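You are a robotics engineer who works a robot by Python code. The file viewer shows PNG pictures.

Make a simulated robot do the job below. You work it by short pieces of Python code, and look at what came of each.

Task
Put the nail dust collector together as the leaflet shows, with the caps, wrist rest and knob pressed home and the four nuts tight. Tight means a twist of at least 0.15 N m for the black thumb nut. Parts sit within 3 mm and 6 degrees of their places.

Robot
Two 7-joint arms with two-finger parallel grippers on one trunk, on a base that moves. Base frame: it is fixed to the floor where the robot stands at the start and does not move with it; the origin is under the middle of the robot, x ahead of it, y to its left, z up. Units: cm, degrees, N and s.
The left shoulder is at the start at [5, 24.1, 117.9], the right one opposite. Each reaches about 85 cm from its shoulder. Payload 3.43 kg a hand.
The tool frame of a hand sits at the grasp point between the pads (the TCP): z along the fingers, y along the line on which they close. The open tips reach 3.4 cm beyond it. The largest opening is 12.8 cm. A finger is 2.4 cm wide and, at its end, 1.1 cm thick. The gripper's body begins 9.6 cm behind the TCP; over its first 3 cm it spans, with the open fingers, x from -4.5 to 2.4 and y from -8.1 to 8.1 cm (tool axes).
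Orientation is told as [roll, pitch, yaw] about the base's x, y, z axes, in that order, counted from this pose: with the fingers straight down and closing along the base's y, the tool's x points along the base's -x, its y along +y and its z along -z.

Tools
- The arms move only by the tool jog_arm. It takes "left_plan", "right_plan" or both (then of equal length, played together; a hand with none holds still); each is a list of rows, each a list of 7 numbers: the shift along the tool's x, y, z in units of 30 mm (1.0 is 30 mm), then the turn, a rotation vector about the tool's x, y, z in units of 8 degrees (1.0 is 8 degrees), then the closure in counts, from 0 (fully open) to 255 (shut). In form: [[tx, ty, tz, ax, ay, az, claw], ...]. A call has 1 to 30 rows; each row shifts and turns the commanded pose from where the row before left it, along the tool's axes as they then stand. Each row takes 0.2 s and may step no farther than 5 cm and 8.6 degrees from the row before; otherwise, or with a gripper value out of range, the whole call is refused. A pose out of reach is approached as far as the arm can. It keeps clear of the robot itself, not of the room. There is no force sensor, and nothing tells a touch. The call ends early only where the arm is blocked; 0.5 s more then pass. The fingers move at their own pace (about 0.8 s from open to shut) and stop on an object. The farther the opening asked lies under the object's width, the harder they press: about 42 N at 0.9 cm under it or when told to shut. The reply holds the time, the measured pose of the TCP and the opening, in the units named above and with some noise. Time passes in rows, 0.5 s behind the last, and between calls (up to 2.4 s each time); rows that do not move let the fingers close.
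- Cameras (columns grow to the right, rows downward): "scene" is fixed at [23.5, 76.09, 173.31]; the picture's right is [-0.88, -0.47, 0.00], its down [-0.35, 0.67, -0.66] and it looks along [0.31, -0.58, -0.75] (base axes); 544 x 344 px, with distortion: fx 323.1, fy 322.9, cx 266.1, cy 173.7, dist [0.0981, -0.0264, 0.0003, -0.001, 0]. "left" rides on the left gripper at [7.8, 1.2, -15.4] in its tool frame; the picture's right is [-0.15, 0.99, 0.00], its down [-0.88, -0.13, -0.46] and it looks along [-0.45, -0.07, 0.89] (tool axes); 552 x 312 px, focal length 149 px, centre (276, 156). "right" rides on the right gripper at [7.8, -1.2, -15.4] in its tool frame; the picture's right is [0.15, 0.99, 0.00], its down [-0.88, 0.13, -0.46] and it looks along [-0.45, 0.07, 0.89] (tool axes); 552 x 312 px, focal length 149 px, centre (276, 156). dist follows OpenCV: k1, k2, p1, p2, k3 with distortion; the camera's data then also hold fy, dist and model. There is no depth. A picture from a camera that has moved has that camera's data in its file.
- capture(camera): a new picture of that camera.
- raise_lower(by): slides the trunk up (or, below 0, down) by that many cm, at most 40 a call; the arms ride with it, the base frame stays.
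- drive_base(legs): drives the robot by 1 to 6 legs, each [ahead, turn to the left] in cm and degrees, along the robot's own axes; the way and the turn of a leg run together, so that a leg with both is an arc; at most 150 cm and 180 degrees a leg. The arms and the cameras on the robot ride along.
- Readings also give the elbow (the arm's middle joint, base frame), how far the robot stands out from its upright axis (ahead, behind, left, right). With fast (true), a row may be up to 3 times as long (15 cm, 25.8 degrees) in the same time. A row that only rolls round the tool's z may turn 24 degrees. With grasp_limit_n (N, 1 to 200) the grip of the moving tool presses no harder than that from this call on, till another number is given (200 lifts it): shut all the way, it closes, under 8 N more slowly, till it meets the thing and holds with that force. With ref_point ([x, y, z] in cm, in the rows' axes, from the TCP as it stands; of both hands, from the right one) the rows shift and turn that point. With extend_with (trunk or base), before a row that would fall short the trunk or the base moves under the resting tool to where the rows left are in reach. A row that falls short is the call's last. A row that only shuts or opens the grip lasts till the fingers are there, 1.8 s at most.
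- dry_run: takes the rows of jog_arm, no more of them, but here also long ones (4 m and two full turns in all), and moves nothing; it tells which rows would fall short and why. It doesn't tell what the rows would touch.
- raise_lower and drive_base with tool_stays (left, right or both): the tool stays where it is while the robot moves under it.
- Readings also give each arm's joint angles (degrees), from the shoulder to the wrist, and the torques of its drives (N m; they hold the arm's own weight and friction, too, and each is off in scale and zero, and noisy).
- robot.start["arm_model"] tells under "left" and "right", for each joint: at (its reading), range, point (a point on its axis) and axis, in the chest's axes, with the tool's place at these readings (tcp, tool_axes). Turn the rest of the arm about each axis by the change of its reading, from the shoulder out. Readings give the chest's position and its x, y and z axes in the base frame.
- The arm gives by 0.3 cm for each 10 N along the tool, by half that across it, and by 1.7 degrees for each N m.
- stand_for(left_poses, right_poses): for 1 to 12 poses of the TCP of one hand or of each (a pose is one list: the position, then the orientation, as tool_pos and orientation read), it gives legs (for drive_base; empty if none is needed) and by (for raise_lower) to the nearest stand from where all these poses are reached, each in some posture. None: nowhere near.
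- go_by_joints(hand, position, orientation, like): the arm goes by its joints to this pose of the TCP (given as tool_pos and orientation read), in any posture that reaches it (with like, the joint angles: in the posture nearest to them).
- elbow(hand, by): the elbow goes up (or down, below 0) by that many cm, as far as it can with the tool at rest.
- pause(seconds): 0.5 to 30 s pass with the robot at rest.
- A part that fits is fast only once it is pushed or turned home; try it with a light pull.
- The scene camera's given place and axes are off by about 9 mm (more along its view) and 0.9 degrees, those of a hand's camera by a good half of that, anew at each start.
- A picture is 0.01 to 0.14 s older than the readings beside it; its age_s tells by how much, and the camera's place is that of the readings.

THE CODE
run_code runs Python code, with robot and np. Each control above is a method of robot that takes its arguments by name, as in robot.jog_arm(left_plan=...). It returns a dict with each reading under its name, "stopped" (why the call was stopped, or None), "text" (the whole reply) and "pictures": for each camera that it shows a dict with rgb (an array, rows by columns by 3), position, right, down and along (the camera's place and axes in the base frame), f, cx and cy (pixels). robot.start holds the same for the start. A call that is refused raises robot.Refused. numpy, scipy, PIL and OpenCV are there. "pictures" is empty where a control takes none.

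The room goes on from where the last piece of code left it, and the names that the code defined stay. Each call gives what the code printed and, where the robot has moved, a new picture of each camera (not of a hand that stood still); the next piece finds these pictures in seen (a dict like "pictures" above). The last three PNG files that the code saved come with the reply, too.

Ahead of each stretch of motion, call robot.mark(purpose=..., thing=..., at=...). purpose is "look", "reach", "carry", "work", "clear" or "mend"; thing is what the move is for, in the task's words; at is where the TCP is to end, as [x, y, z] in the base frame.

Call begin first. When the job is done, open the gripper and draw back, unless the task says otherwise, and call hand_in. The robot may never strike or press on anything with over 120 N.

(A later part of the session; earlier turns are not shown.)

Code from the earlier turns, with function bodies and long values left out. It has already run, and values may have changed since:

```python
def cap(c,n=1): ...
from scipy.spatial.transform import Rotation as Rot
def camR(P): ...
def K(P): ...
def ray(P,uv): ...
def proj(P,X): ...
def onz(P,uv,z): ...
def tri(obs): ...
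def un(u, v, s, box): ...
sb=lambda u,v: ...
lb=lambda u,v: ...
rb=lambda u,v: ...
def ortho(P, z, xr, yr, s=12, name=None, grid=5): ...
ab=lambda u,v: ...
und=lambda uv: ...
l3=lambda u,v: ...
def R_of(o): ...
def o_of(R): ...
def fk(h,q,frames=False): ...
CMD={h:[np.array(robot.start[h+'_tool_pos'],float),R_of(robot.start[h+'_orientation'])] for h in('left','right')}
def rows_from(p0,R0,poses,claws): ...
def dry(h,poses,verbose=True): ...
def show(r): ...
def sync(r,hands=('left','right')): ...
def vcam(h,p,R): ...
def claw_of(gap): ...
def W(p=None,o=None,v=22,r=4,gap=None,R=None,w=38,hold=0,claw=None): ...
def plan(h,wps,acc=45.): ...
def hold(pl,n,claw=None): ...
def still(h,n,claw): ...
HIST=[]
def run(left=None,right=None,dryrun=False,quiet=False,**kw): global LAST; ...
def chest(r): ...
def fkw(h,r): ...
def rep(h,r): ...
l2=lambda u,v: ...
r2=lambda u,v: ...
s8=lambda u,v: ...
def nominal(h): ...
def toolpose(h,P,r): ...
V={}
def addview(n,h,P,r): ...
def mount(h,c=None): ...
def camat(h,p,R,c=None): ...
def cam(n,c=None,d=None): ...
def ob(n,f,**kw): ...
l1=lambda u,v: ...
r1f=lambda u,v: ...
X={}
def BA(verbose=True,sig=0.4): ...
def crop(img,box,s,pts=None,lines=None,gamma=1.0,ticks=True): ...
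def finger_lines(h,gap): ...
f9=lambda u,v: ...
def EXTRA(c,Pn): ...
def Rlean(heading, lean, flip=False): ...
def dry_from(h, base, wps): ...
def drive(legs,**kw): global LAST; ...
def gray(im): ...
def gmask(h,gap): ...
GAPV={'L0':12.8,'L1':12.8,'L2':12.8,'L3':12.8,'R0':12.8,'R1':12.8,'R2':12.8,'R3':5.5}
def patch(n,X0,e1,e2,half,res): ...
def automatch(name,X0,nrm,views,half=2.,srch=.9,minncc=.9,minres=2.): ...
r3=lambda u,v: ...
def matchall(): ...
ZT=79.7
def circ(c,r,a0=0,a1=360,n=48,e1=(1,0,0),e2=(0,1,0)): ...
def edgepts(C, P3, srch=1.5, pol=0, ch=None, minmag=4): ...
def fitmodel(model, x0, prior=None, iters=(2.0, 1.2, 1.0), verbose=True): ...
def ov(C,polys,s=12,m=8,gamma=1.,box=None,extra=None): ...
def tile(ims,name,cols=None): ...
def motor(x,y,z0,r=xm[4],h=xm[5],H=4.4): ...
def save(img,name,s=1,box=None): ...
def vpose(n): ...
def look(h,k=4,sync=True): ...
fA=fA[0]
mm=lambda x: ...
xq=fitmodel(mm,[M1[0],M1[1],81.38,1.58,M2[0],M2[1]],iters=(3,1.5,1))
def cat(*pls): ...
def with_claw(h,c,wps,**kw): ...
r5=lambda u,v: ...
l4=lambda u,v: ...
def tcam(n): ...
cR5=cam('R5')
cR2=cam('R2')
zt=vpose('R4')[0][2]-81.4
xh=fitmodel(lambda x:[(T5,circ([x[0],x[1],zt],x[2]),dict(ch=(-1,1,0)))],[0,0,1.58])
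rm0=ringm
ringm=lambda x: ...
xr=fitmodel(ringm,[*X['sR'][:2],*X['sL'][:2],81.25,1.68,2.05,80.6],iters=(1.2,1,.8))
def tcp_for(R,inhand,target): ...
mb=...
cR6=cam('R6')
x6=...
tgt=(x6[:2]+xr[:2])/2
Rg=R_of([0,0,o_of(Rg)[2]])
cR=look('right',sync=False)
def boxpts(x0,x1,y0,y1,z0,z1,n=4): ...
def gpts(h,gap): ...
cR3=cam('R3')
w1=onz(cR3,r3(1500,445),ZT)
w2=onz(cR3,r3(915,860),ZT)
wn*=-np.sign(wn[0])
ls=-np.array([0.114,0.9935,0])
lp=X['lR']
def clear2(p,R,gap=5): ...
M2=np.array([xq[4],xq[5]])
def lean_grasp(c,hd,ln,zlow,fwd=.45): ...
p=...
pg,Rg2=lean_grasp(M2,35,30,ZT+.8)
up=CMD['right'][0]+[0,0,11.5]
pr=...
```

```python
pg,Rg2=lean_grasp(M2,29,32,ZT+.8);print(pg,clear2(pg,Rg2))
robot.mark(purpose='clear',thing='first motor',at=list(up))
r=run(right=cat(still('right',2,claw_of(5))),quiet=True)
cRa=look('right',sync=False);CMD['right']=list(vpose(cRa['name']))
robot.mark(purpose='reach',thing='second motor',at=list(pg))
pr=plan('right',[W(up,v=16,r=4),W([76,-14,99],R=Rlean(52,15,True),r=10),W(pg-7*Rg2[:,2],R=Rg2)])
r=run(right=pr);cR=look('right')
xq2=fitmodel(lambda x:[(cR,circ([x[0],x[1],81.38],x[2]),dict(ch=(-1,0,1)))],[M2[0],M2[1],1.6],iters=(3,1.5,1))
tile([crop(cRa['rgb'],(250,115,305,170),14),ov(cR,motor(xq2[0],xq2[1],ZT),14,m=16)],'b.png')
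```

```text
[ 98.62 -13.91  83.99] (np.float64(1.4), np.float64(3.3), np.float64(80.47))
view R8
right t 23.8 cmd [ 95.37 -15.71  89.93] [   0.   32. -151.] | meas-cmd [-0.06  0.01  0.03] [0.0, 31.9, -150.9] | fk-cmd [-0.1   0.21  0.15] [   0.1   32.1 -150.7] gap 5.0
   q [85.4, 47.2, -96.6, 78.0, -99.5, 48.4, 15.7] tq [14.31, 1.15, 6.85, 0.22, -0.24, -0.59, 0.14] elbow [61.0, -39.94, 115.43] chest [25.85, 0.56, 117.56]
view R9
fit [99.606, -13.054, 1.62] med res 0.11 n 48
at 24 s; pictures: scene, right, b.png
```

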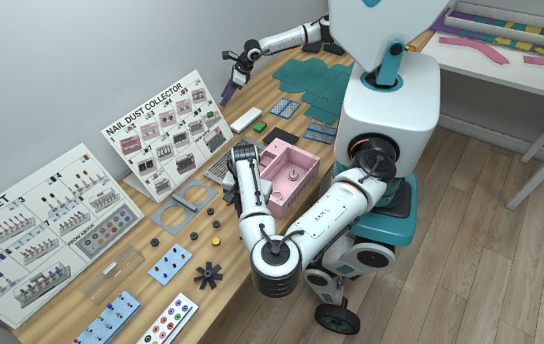

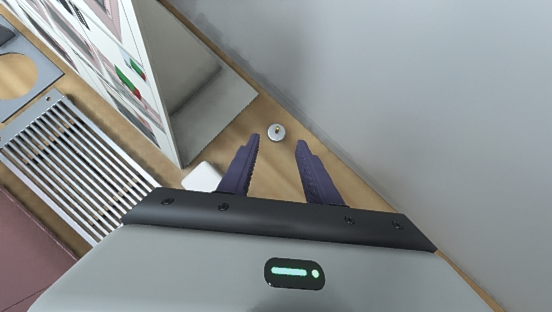

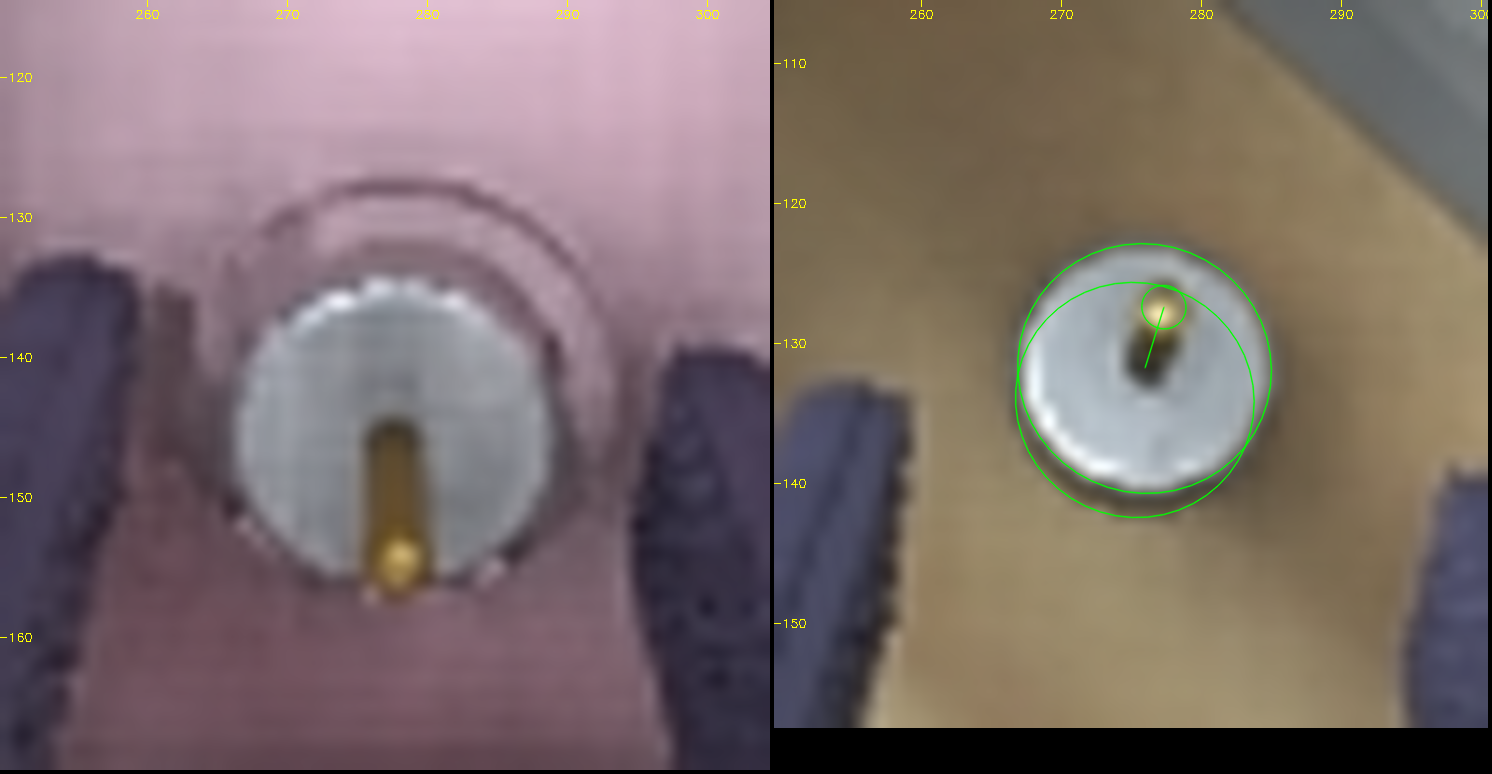

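```python
M2=xq2[:2];pg,Rg2=lean_grasp(M2,29,32,ZT+.8)
r=run(right=plan('right',[W(pg-3*Rg2[:,2],R=Rg2,v=10,r=1),W(pg,v=6)]));cR=look('right')
xq3=fitmodel(lambda x:[(c,circ([x[0],x[1],x[3]],x[2]),dict(ch=(-1,0,1))) for c in (cR,cam('R9'))],[M2[0],M2[1],1.6,81.38],iters=(3,1.5,1))
xq4=fitmodel(lambda x:[(cR,circ([x[0],x[1],81.38],x[2]),dict(ch=(-1,0,1)))],[M2[0],M2[1],1.6],iters=(3,1.5,1))
p,R=CMD['right'];print('motor top in tool',R.T@(np.array([xq4[0],xq4[1],81.38])-p),'low corner',p+R@[-1.15,0,3.4])
tile([ov(cR,motor(xq4[0],xq4[1],ZT),14,m=20)],'b.png')
```

```text
right t 25.5 cmd [ 98.49 -13.67  83.99] [   0.   32. -151.] | meas-cmd [ 0.05  0.29 -0.18] [0.0, 32.1, -150.8] | fk-cmd [ 0.03  0.37 -0.09] [   0.    32.1 -150.7] gap 5.0
   q [78.3, 36.8, -95.8, 61.6, -97.3, 42.5, 9.1] tq [15.53, 1.46, 6.01, 0.36, -0.09, -0.59, 0.12] elbow [63.11, -34.77, 112.01] chest [25.84, 0.56, 117.56]
view R10
fit [99.626, -13.098, 1.607, 81.419] med res 0.20 n 96
fit [99.654, -13.119, 1.603] med res 0.10 n 48
motor top in tool [-0.38  0.29  2.68] low corner [ 99.27 -13.    80.36]
at 26 s; pictures: scene, right, b.png
```

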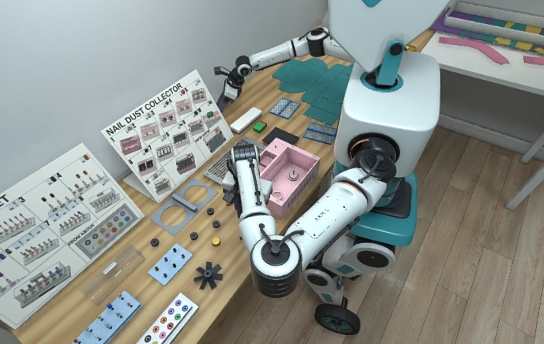

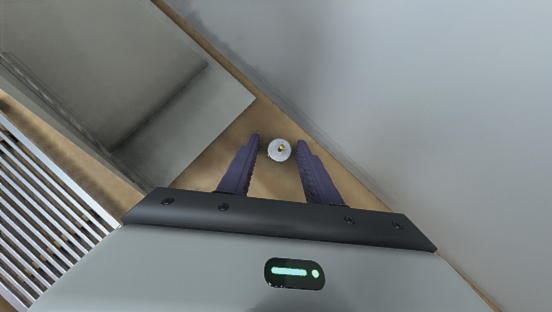

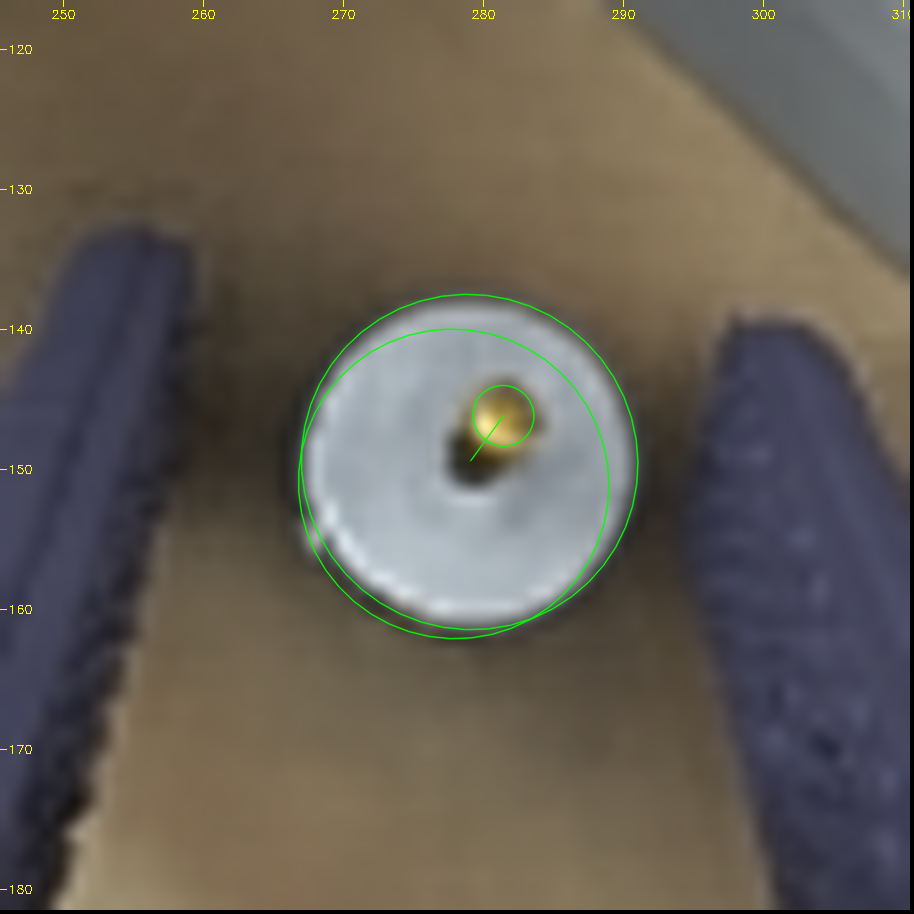

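```python
pg,Rg2=lean_grasp(xq4[:2],29,32,ZT+.8)
pr=([(pg,Rg2)]*3,[claw_of(4.6),claw_of(3.6),claw_of(2.6)])
r=run(right=pr);cR=look('right')
xq5=fitmodel(lambda x:[(cR,circ([x[0],x[1],81.38],x[2]),dict(ch=(-1,0,1)))],[xq4[0],xq4[1],1.6],iters=(2,1.2,1))
p,R=CMD['right'];mb2=R.T@(np.array([xq5[0],xq5[1],ZT])-p);ax2=R.T@[0,0,1.];print(mb2,ax2)
if 2.8<r['right_finger_gap']<3.3:
    SL=np.array([54.35,15.82,0]);Rp2=Rot.from_euler('z',83-29,degrees=True).as_matrix()@R
    pp=tcp_for(Rp2,mb2,[SL[0],SL[1],80.55]);print(pp)
    robot.mark(purpose='carry',thing='second motor',at=list(pp))
    pr=plan('right',[W(p+[-2.5,-1.5,9],v=14,r=5),W([72,-9,98],R=Rot.from_euler('z',26,degrees=True).as_matrix()@R,r=10),W(pp+[0,-2.5,12],R=Rp2,r=2),W(pp+[0,-2.5,9.5],v=10)])
    print([clear2(*q)[:2] for q in pr[0][:7]])
    d=run(right=pr,dryrun=True)
    if 'every row' in d['text']:
        r=run(right=pr);cR=look('right');save(crop(cR['rgb'],(220,80,340,200),8),'a.png')
```

```text
right t 26.6 cmd [ 98.54 -13.74  83.99] [   0.   32. -151.] | meas-cmd [ 0.08 -0.17  0.05] [0.0, 32.1, -151.4] | fk-cmd [ 0.07 -0.06  0.09] [   0.    32.  -151.4] gap 3.06
   q [78.5, 37.3, -95.8, 61.8, -97.4, 42.7, 9.5] tq [15.64, 1.43, 6.06, 0.34, -0.07, -0.49, 0.1] elbow [62.65, -34.9, 112.24] chest [25.85, 0.57, 117.56]
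view R11
fit [99.718, -13.295, 1.564] med res 0.12 n 37
[-1.25  0.05  4.32] [ 0.53  0.   -0.85]
[54.14 14.6  84.87]
[(np.float64(1.7), np.float64(3.4)), (np.float64(2.3), np.float64(3.9)), (np.float64(3.0), np.float64(4.4)), (np.float64(4.5), np.float64(4.7)), (np.float64(7.7), np.float64(4.6)), (np.float64(11.9), np.float64(4.1)), (np.float64(16.1), np.float64(3.6))]
18 rows; every row is in reach
right t 30.6 cmd [54.14 12.1  94.37] [  0.   32.1 -97.4] | meas-cmd [-0.08 -0.29 -0.05] [-0.2, 32.4, -97.4] | fk-cmd [-0.03 -0.35  0.  ] [ -0.1  32.3 -97.3] gap 3.06
   q [88.1, 23.6, -96.4, 133.0, -117.7, 60.9, 43.4] tq [10.18, -0.44, 6.27, 0.87, -0.48, -0.33, 0.13] elbow [65.4, -27.84, 117.07] chest [25.97, 0.5, 117.84]
view R12
at 31 s; pictures: scene, right, a.png
```

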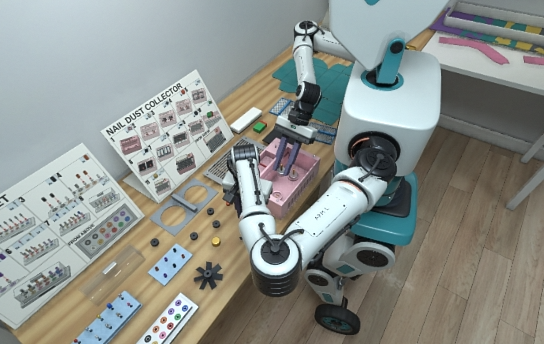

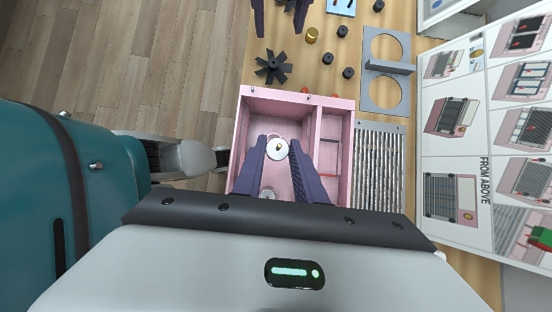

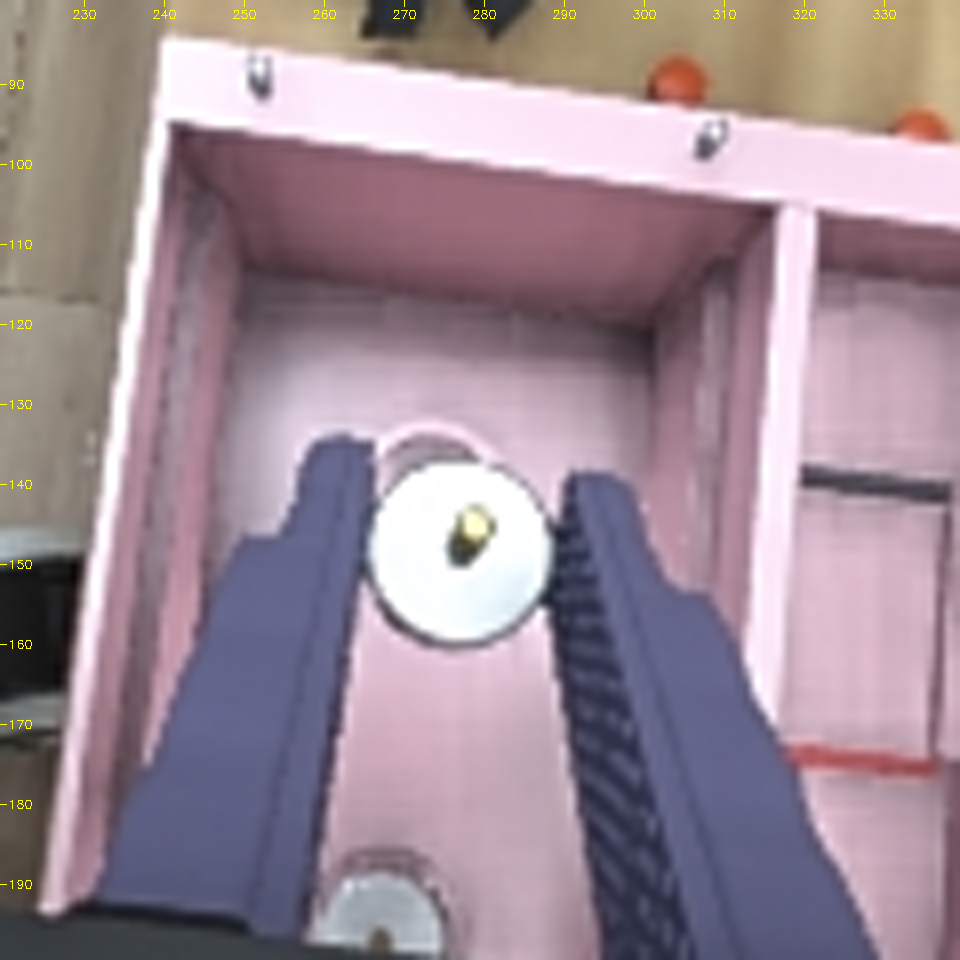

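```python
def seg(a,b,n=14,m=.06): 
    t=np.linspace(m,1-m,n)[:,None];return np.array(a,float)*(1-t)+np.array(b,float)*t
def HW(hp,P):
    P=np.array(P,float);c,s=np.cos(np.radians(hp[2])),np.sin(np.radians(hp[2]))
    return np.stack([hp[0]+c*P[...,0]-s*P[...,1],hp[1]+s*P[...,0]+c*P[...,1],P[...,2]],-1)
def rect(u0,u1,w0,w1,z,n=14,m=.06): # counter-clockwise
    c=[[u0,w0,z],[u1,w0,z],[u1,w1,z],[u0,w1,z]];return [seg(c[i],c[(i+1)%4],n,m) for i in range(4)]
def vmask(C):
    n=C.get('name')
    if n is None or V[n]['h']=='scene': return None
    if 'mask' not in V[n]: V[n]['mask']=gmask(V[n]['h'],GAPV.get(n,12.8))
    return V[n]['mask']
_edge=edgepts
def edgepts(C,P3,srch=1.5,mask=False,**kw):
    uv,nr,ok=_edge(C,P3,srch,**kw)
    ok&=((np.array(P3)-C['position'])@C['along'])>3
    if mask:
        m=vmask(C) if mask is True else mask
        if m is not None: ok&=m[np.clip(uv[:,1].astype(int),0,m.shape[0]-1),np.clip(uv[:,0].astype(int),0,m.shape[1]-1)]==0
    return uv,nr,ok
def ncam(n):
    C=cam(n);C['name']=n;C['rgb']=V[n]['rgb'];return C
# housing: top z, outer front/back/half width, chamber half depth/half width, battery bay front/back/right
def rim(hp,g):
    zt_,uf,ub,wo,ui,wi,b0,b1,bw=g
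    return [(HW(hp,s),dict(pol=1,ch=(.6,-.6,1))) for s in rect(uf,ub,-wo,wo,zt_)]+[(HW(hp,s),dict(pol=-1)) for s in rect(-ui,ui,-wi,wi,zt_)]+[(HW(hp,s),dict(pol=-1)) for s in rect(b0,b1,bw,wi,zt_)]
def ringsH(hp,zr=81.2): return [circ(HW(hp,[0,s*5.52,zr]),r) for s in(-1,1) for r in(1.68,2.05)]
vs=[ncam(n) for n in('R5','R6','R7','R12','L1','L2','R2')]
def hm(x):
    o=[]
    for j,C in enumerate(vs):
        o+=[(C,P,dict(op,mask=True,minmag=8)) for P,op in rim(x[:3],x[3:12])]
    return o
xH=fitmodel(hm,[53.72,10.37,-6.3,88.55,-6.58,12.6,12.78,6.0,10.95,7.1,11.95,-5.05],iters=(2.5,1.5,1))
HP=xH[:3].copy();HG=xH[3:12].copy()
for C in vs:
    x=fitmodel(lambda x:[(C,P,dict(op,mask=True,minmag=8)) for P,op in rim(x[:3],HG)],HP,iters=(1.5,1),verbose=False);print(C['name'],x-HP)
print(HW(HP,[[0,-5.52,0],[0,5.52,0]]))
tile([ov(vs[0],[p for p,o in rim(HP,HG)]+ringsH(HP),4,box=(220,0,420,200)),ov(vs[3],[p for p,o in rim(HP,HG)]+ringsH(HP),6,box=(215,75,365,205))],'a.png')
```

```text
fit [53.729, 10.361, -6.391, 88.52, -6.571, 12.603, 12.816, 6.216, 11.017, 6.992, 11.991, -5.046] med res 0.19 n 676
R5 [ 0.03  0.06 -0.45]
R6 [-0.02 -0.05  0.03]
R7 [-0.01 -0.    0.09]
R12 [-0.    0.04  0.03]
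L1 [ 0.01 -0.03  0.11]
L2 [ 0.01 -0.    0.01]
R2 [ 0.02 -0.01  0.22]
[[53.11  4.88  0.  ]
 [54.34 15.85  0.  ]]
at 31 s; pictures: a.png
```

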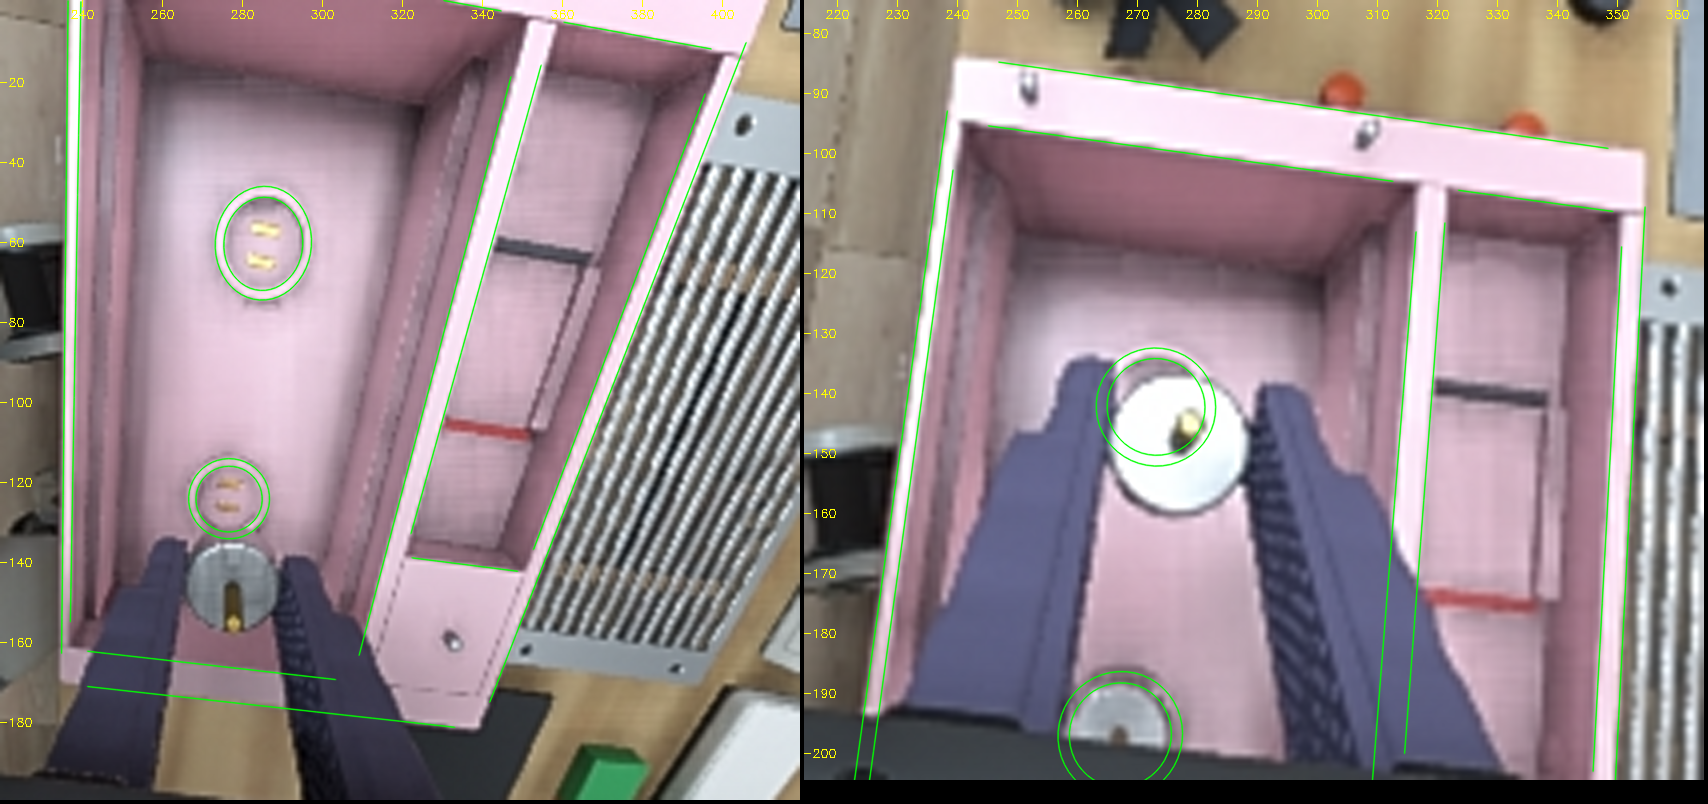

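```python
T12=tcam('R12');e1=np.cross([0,1,0],ax2);e1/=np.linalg.norm(e1);e2=np.cross(ax2,e1)
xh2=fitmodel(lambda x:[(T12,circ(mb2+1.68*ax2+x[0]*e1+x[1]*e2,x[2],e1=e1,e2=e2),dict(pol=1))],[0,0,1.56],iters=(1.5,1))
mb2b=mb2+xh2[0]*e1+xh2[1]*e2;print(mb2b)
SL=HW(HP,[0,5.52,0]);Rp2=Rot.from_euler('z',-97.4+151.4,degrees=True).as_matrix()@vpose('R11')[1]
p=tcp_for(Rp2,mb2b,[SL[0],SL[1],81.2+.8])
r=run(right=hold(plan('right',[W(p+[0,0,4],R=Rp2,v=12,r=2),W(p,v=6)]),1));cR=look('right')
def locate(C,hp=None,free=(0,1,2),**kw):
    hp=HP if hp is None else hp
    x=fitmodel(lambda x:[(C,P,dict(op,mask=True,minmag=8)) for P,op in rim(x[:3],HG)],hp,iters=kw.get('iters',(2,1.2,1)),verbose=False,prior=[1,1,.3]);print('housing shift',x-hp);return x
hp=locate(cR);p,R=CMD['right'];print('motor bottom',p+R@mb2b,'seat',HW(hp,[0,5.52,0]),'axis',R@ax2)
tile([ov(cR,ringsH(hp)[3:],14,m=14),crop(cR['rgb'],(250,118,305,175),14)],'b.png')
```

```text
fit [-0.001, -0.044, 1.488] med res 0.10 n 48
[-1.25  0.01  4.32]
right t 32.4 cmd [54.17 14.62 86.32] [  0.   32.1 -97.4] | meas-cmd [0.05 0.18 0.03] [0.1, 31.9, -97.2] | fk-cmd [-0.11  0.11  0.05] [  0.2  31.9 -97.1] gap 3.06
   q [78.7, 17.1, -104.0, 123.6, -130.8, 57.4, 44.3] tq [10.4, 0.02, 6.34, 2.03, -0.53, -0.31, 0.14] elbow [65.26, -24.44, 111.1] chest [25.77, 0.48, 117.65]
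view R13
housing shift [-0.09  0.01  0.1 ]
motor bottom [54.28 15.99 82.03] seat [54.24 15.86  0.  ] axis [-0.  0.  1.]
at 32 s; pictures: scene, right, b.png
```

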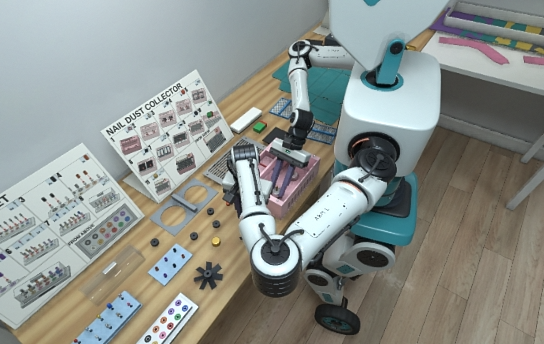

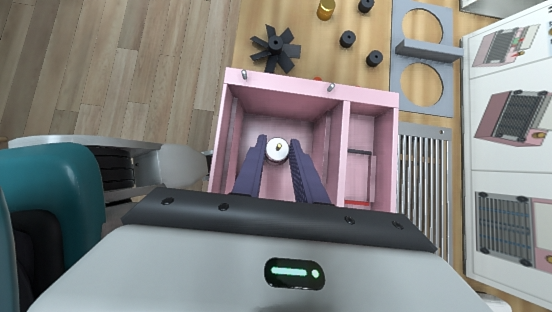

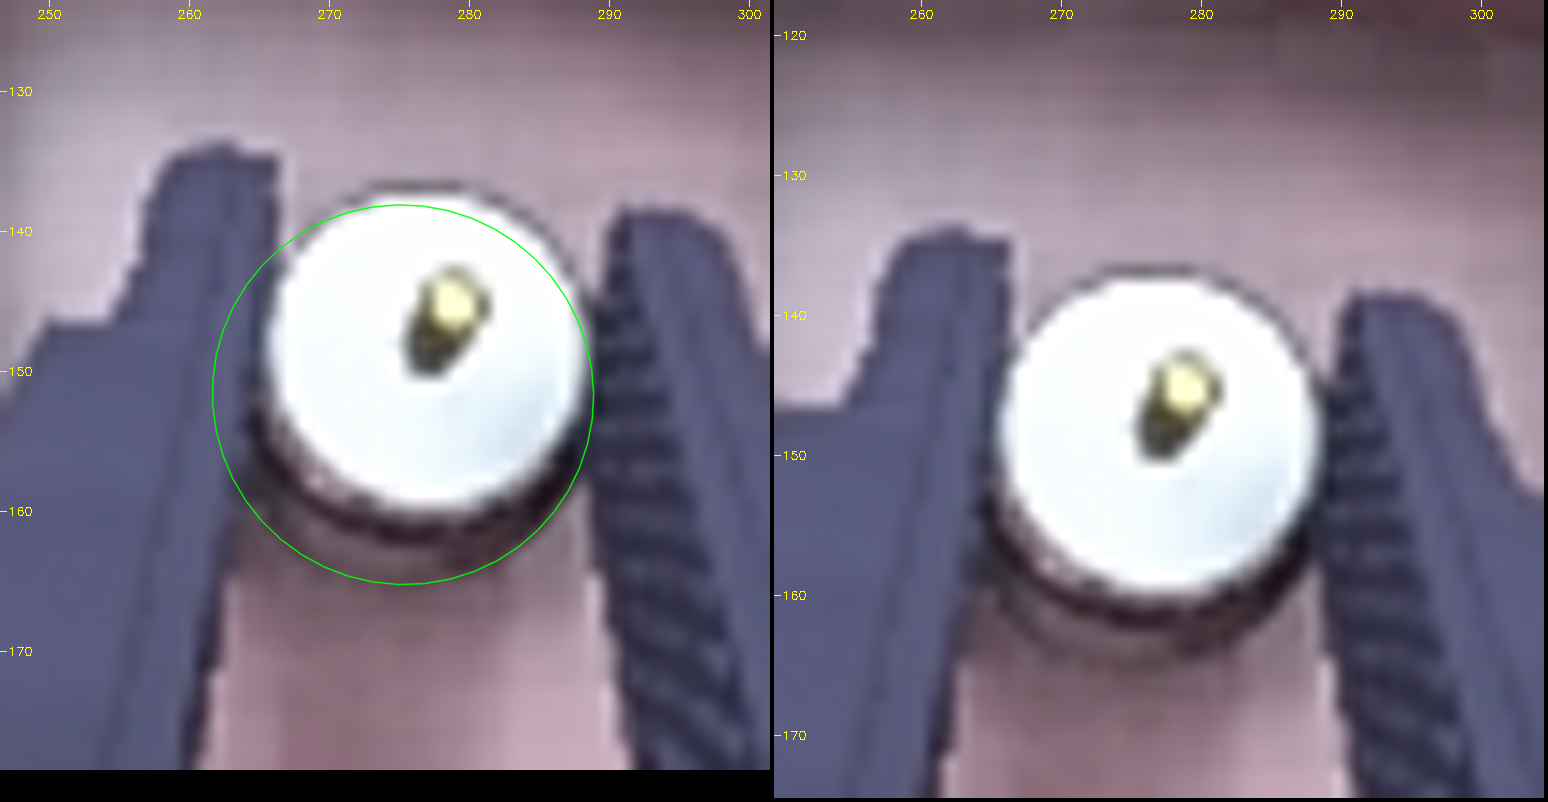

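```python
s=HW(hp,[0,5.52,80.55]);p=tcp_for(R,mb2b,s)
r=run(right=plan('right',[W(p+[0,0,1.1],v=3,r=0),W(p,v=2.5)]));cR=look('right',sync=False)
hp=locate(cR);p_,R_=vpose(cR['name']);print('motor bottom',p_+R_@mb2b,'seat',HW(hp,[0,5.52,0]),'axis',R_@ax2)
tile([ov(cR,ringsH(hp)[3:],12,m=14),crop(cR['rgb'],(250,118,305,175),12)],'b.png')
```

```text
right t 33.5 cmd [54.07 14.64 84.87] [  0.2  31.9 -97.1] | meas-cmd [0.02 0.03 0.13] [0.3, 32.1, -97.1] | fk-cmd [ 0.01 -0.07  0.11] [  0.3  32.2 -97.1] gap 3.06
   q [76.7, 17.6, -105.2, 122.9, -133.6, 56.4, 44.2] tq [9.04, 0.46, 4.29, 1.69, 0.22, 0.18, 0.01] elbow [64.92, -24.77, 110.2] chest [25.77, 0.5, 117.65]
view R14
housing shift [-0.16 -0.07  0.11]
motor bottom [54.29 15.82 80.64] seat [54.17 15.78  0.  ] axis [-0. -0.  1.]
at 34 s; pictures: scene, right, b.png
```

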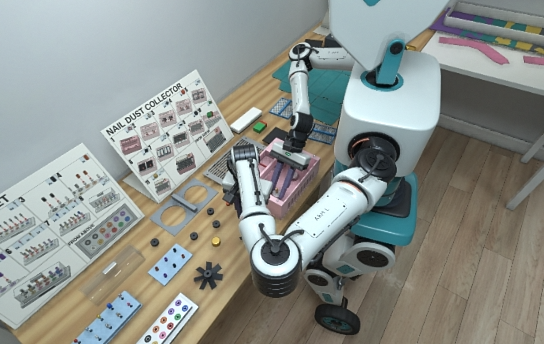

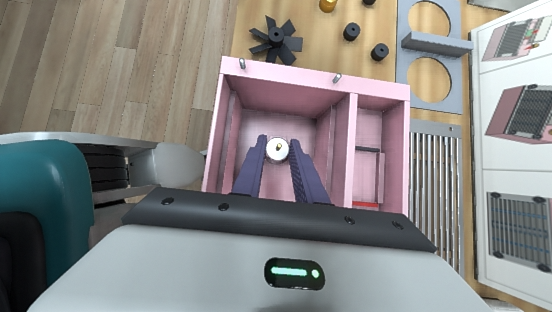

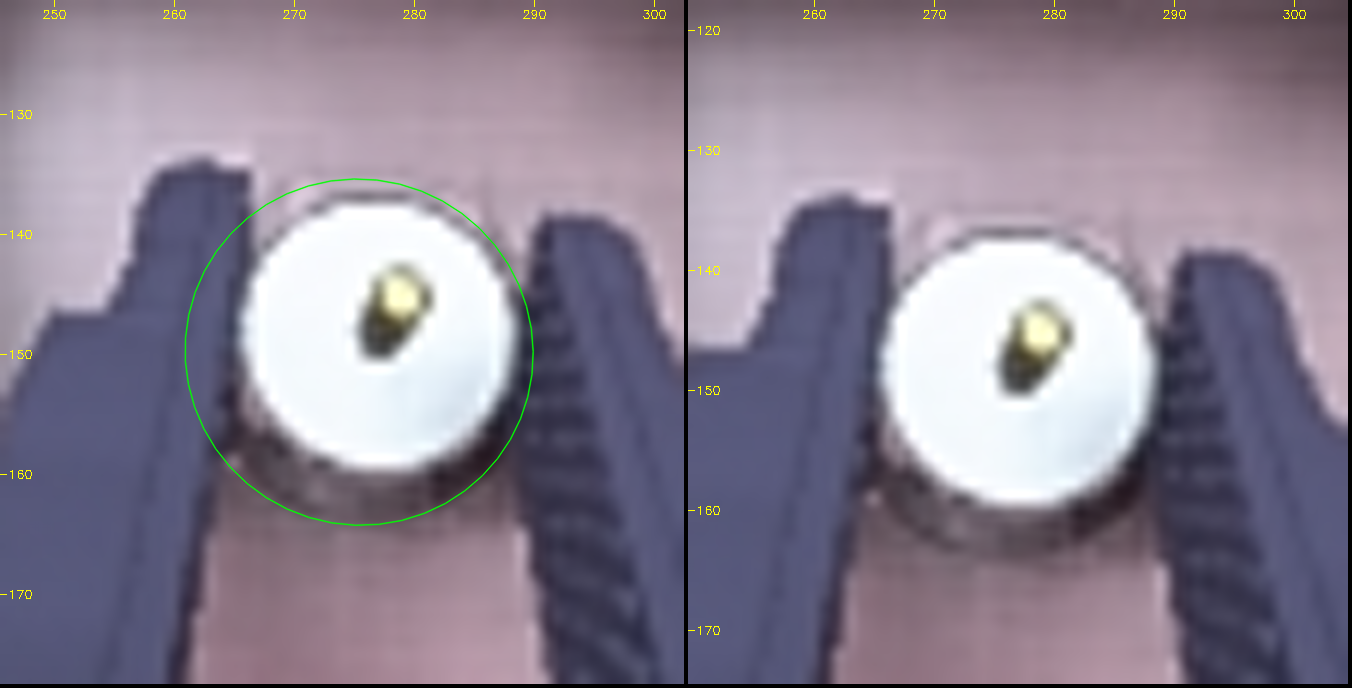

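```python
def jac(h,r):
    c,A=chest(r);p,R,F=fk(h,r[h+'_joint angles'],True)
    return np.array([np.concatenate([A@np.cross(a,(p-q)/100),A@a]) for q,a in F]).T
def wrench(h,r,r0,full=False):
    dt=np.array(r[h+'_joint torques'])-np.array(r0[h+'_joint torques']);J=jac(h,r);w=1/np.array([.3,.4,.3,.3,.1,.1,.05])
    Jt=J.T if full else J[:3].T
    return -np.linalg.lstsq(Jt*w[:,None],dt*w,rcond=None)[0]
print('force on tool',wrench('right',HIST[-1][1],HIST[-2][1]))
c13=ncam('R13');c14=ncam('R14');c6=ncam('R6')
def ledge(x): return [HW(HP,seg([s*u,-9,x[0]],[s*u,10.5,x[0]],20)) for s in(-1,1) for u in(x[1],x[2])]
tile([ov(c14,ledge([85.5,5.6,6.15]),7,box=(195,50,415,215)),ov(c6,ledge([85.5,5.6,6.15]),4,box=(200,0,440,200))],'a.png',1)
tile([crop(c14['rgb'],(245,8,310,72),12,gamma=.6),crop(c14['rgb'],(390,0,480,115),8),crop(V['R12']['rgb'],(245,40,305,95),12,gamma=.6),crop(V['R5']['rgb'],(320,160,430,225),8,gamma=.7)],'b.png',2)
```

```text
force on tool [1.   1.79 4.17]
at 34 s; pictures: a.png, b.png
```

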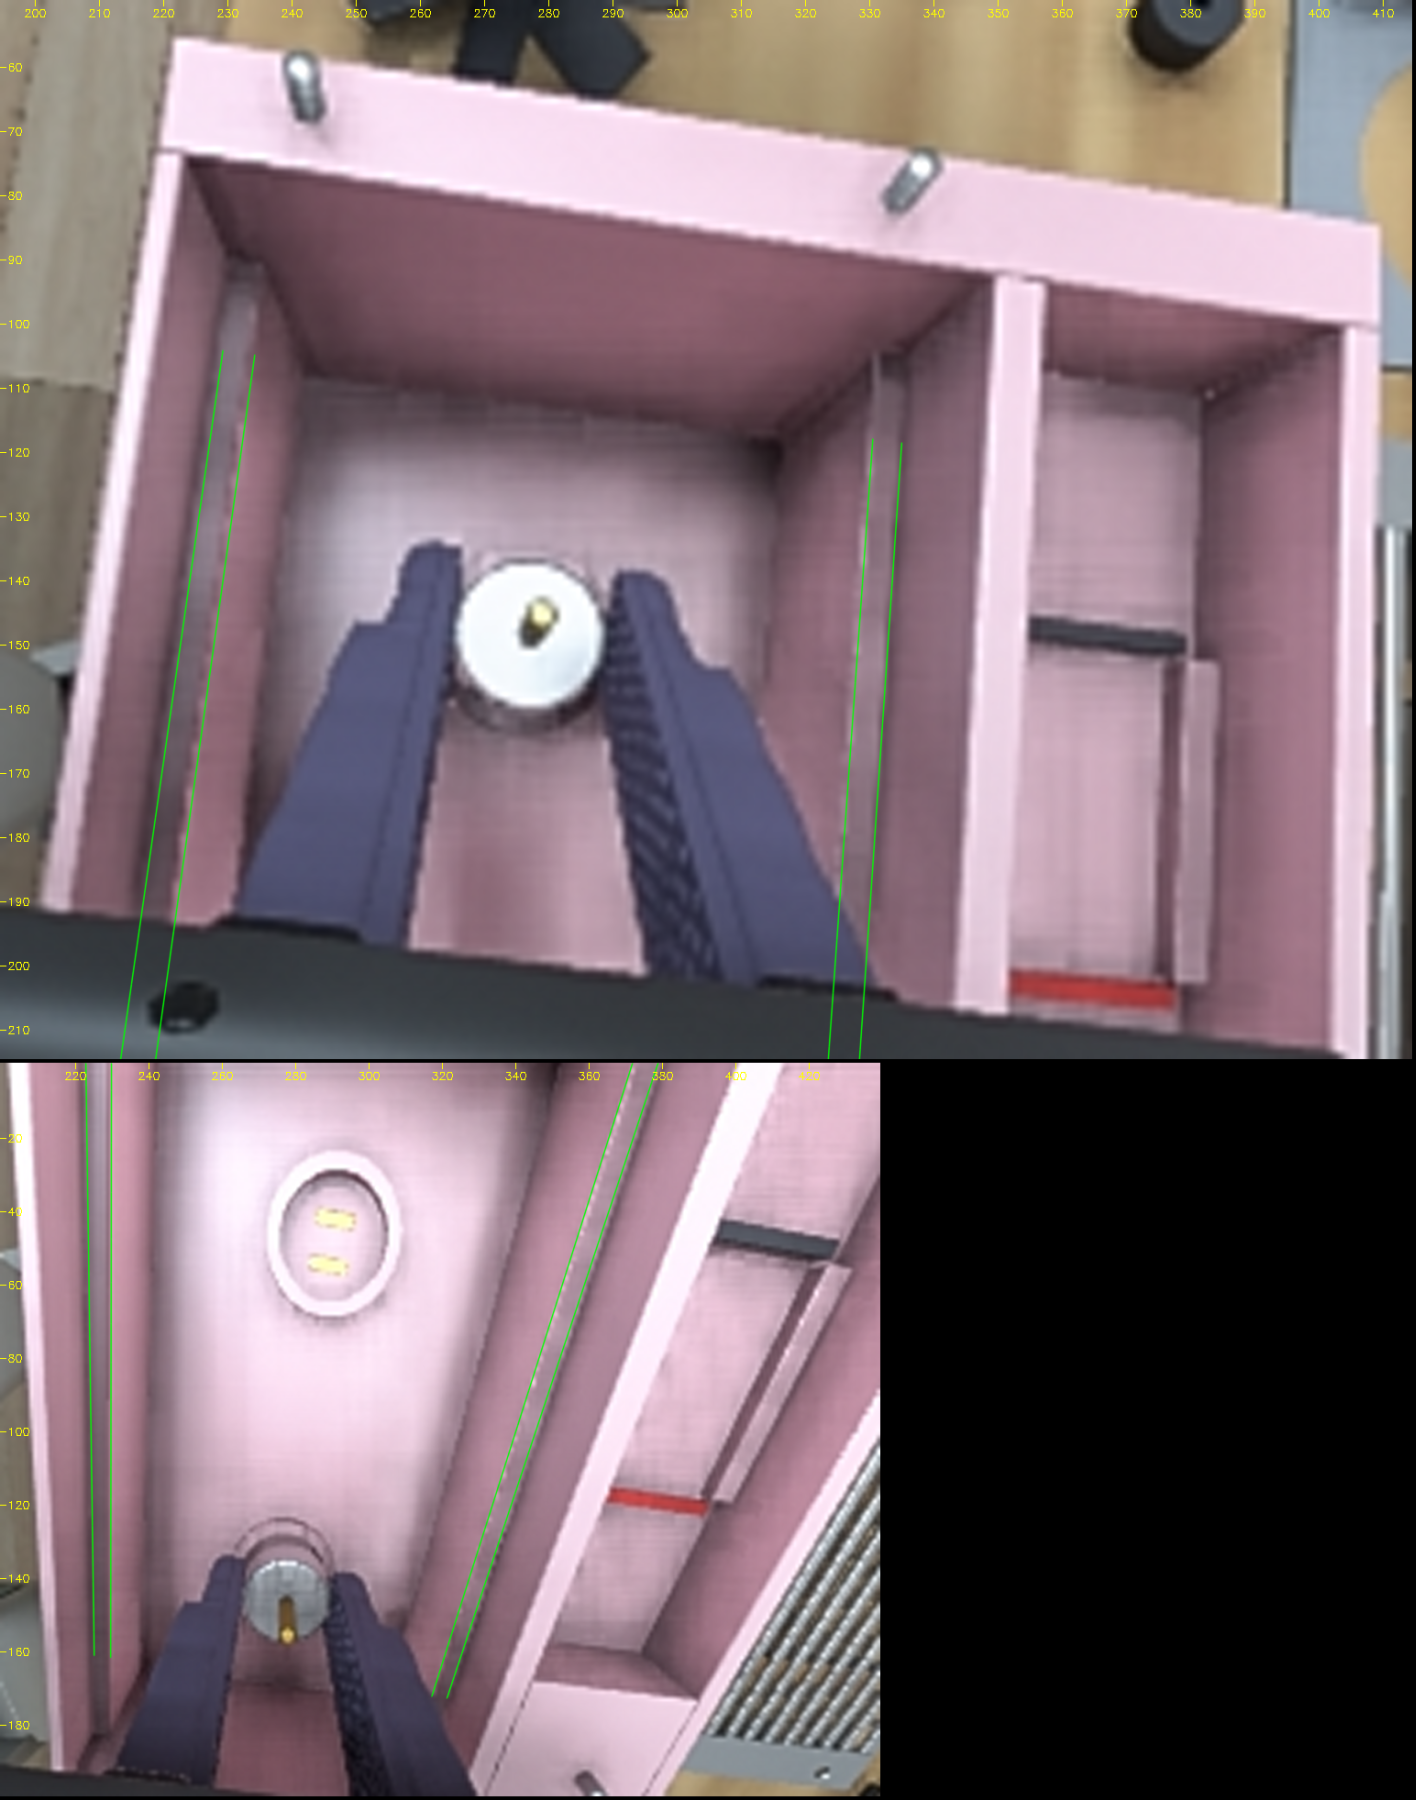

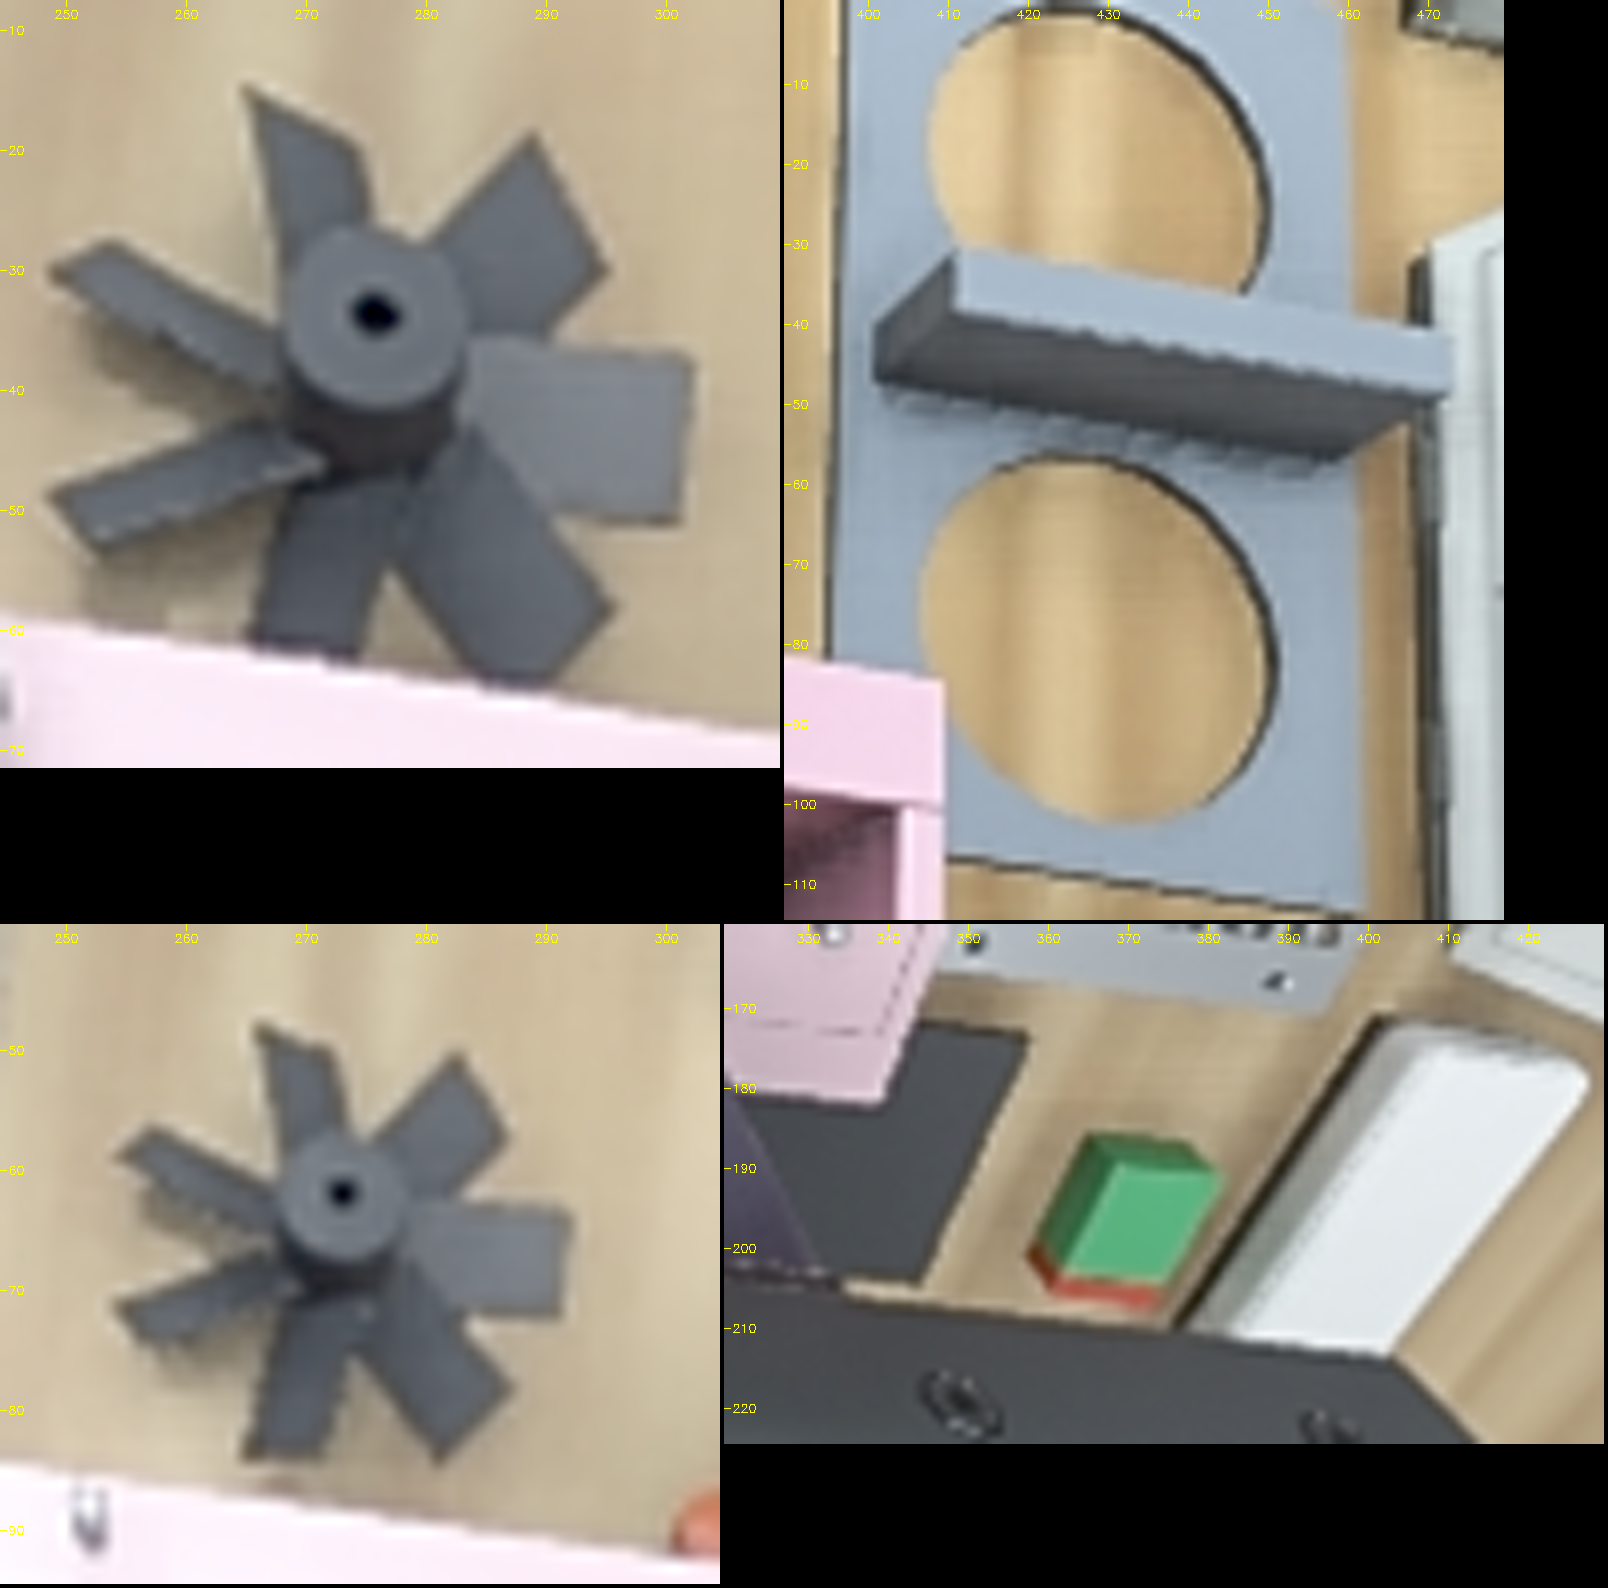

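```python
c12=ncam('R12');cL4=ncam('L4')
print(tri([(c14,(275.8,33.7)),(c12,(273.0,61.9)),(cL4,(271.9,127.1))]))
l4b=lambda u,v:un(u-744,v,9,(225,75))
cand=[l4b(*p) for p in[(1093,246),(1172,229),(1290,270),(1343,317),(1382,435),(1368,494),(1317,599),(1262,622),(1153,656),(1089,619),(1002,570),(972,489),(965,391),(1003,314)]]
for a,b in[((264.8,14.6),(266.2,47.7)),((274.3,20),(272,50)),((288.7,18.3),(282.7,50.3)),((295,30),(286.7,57.3)),((302.2,37.3),(292,63.8)),((301,51),(291,72)),((248.5,30),(254,58.5)),((253.7,27.5),(257.3,56.3))]:
    best=min((tri([(c14,a),(c12,b),(cL4,c)]) for c in cand),key=lambda t:np.abs(t[1]).max());print(best[0],np.linalg.norm(best[0][:2]-fA[:2]).round(2),np.abs(best[1]).max())
g=lambda C:dict(C,rgb=(255*(C['rgb']/255.)**.5).astype(np.uint8))
xf=fitmodel(lambda x:[(g(c),circ(x[:3],x[3]),dict(pol=1,minmag=3)) for c in(cL4,c12,c14)]+[(g(c),circ(x[:3],x[4],n=24),dict(pol=-1)) for c in(cL4,c12,c14)],[54.55,32.85,81.7,1.2,.3],iters=(1.5,1))
tile([ov(c,[circ(xf[:3],xf[3]),circ(xf[:3],xf[4])],16,gamma=.6) for c in(cL4,c12,c14)],'a.png')
```

```text
(array([54.29, 32.97, 81.85]), [array([ 0.3, -0.3]), array([-0.2,  0.2]), array([ 0., -0.])])
[52.76 37.01 80.89] 4.63 0.9
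[54.21 37.26 79.99] 4.5 0.5
[56.48 36.68 80.86] 4.3 0.6
[57.6 35.7 80. ] 4.14 0.3
[58.53 33.57 80.87] 3.95 0.4
[58.78 33.05 78.83] 4.13 0.2
[50.21 34.24 80.92] 4.68 0.5
[50.9  35.57 80.03] 4.68 0.2
fit [54.283, 32.942, 81.821, 1.168, 0.221] med res 0.17 n 199
at 34 s; pictures: a.png
```

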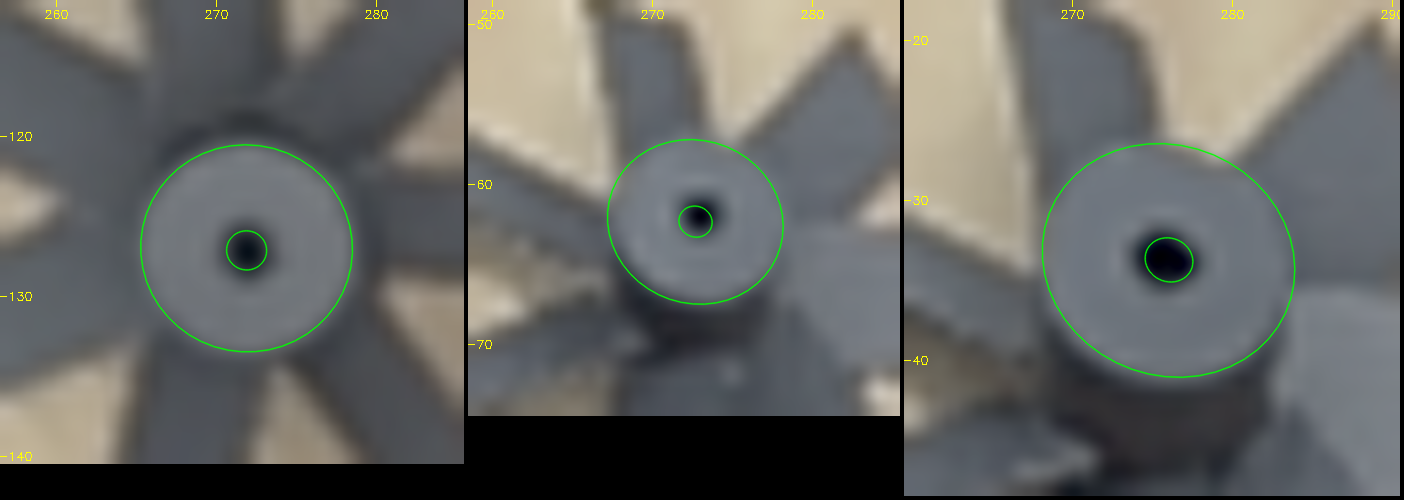

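```python
CMD['right']=list(vpose('R14'));CMD['right'][0]=CMD['right'][0]+[0,0,-.1]
p,R=CMD['right']
robot.mark(purpose='clear',thing='second motor (the left hand reaches for the first fan)',at=[58,-13,99])
pr=cat(still('right',2,claw_of(5)),with_claw('right',claw_of(5),[W(p+[0,-2,10],v=14,r=4),W([57,-14,99],gap=12.8)]))
CMD['left']=list(vpose('L4'));FA=xf[:3].copy()
pl=plan('left',[W([FA[0],FA[1],87.5],[0,0,-80],v=10,r=1,gap=4),W([FA[0],FA[1],84.47],v=5)])
d=run(left=pl,right=pr,dryrun=True)
if 'every row' in d['text']:
    r=run(left=pl,right=pr);cL=look('left');cR=look('right')
    xf2=fitmodel(lambda x:[(g(cL),circ([x[0],x[1],81.82],x[2]),dict(pol=1,minmag=3)),(g(cL),circ([x[0],x[1],81.82],x[3],n=24),dict(pol=-1))],[FA[0],FA[1],1.17,.25],iters=(2.5,1.2,1))
    p,R=CMD['left'];print('hub top in tool',R.T@(np.array([xf2[0],xf2[1],81.82])-p))
    hp=locate(cR)
    tile([ov(cL,[circ([xf2[0],xf2[1],81.82],xf2[2]),circ([xf2[0],xf2[1],81.82],xf2[3])],12,m=24,gamma=.6),ov(cR,sum([motor(*HW(hp,[0,s*5.52,80.5])) for s in(-1,1)],[]),12)],'a.png')
```

```text
14 rows; right hand would fall short: row 9, 10, 11, 12, 13 (row 9: joint 4 at its end (1 is at the shoulder); short by 0.9 cm and 0.0 degrees; the last pose is in reach with the trunk moved by -10.0 cm; with extend_with the robot looks for a place from which the rows are in reach)
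at 34 s; pictures: scene
```

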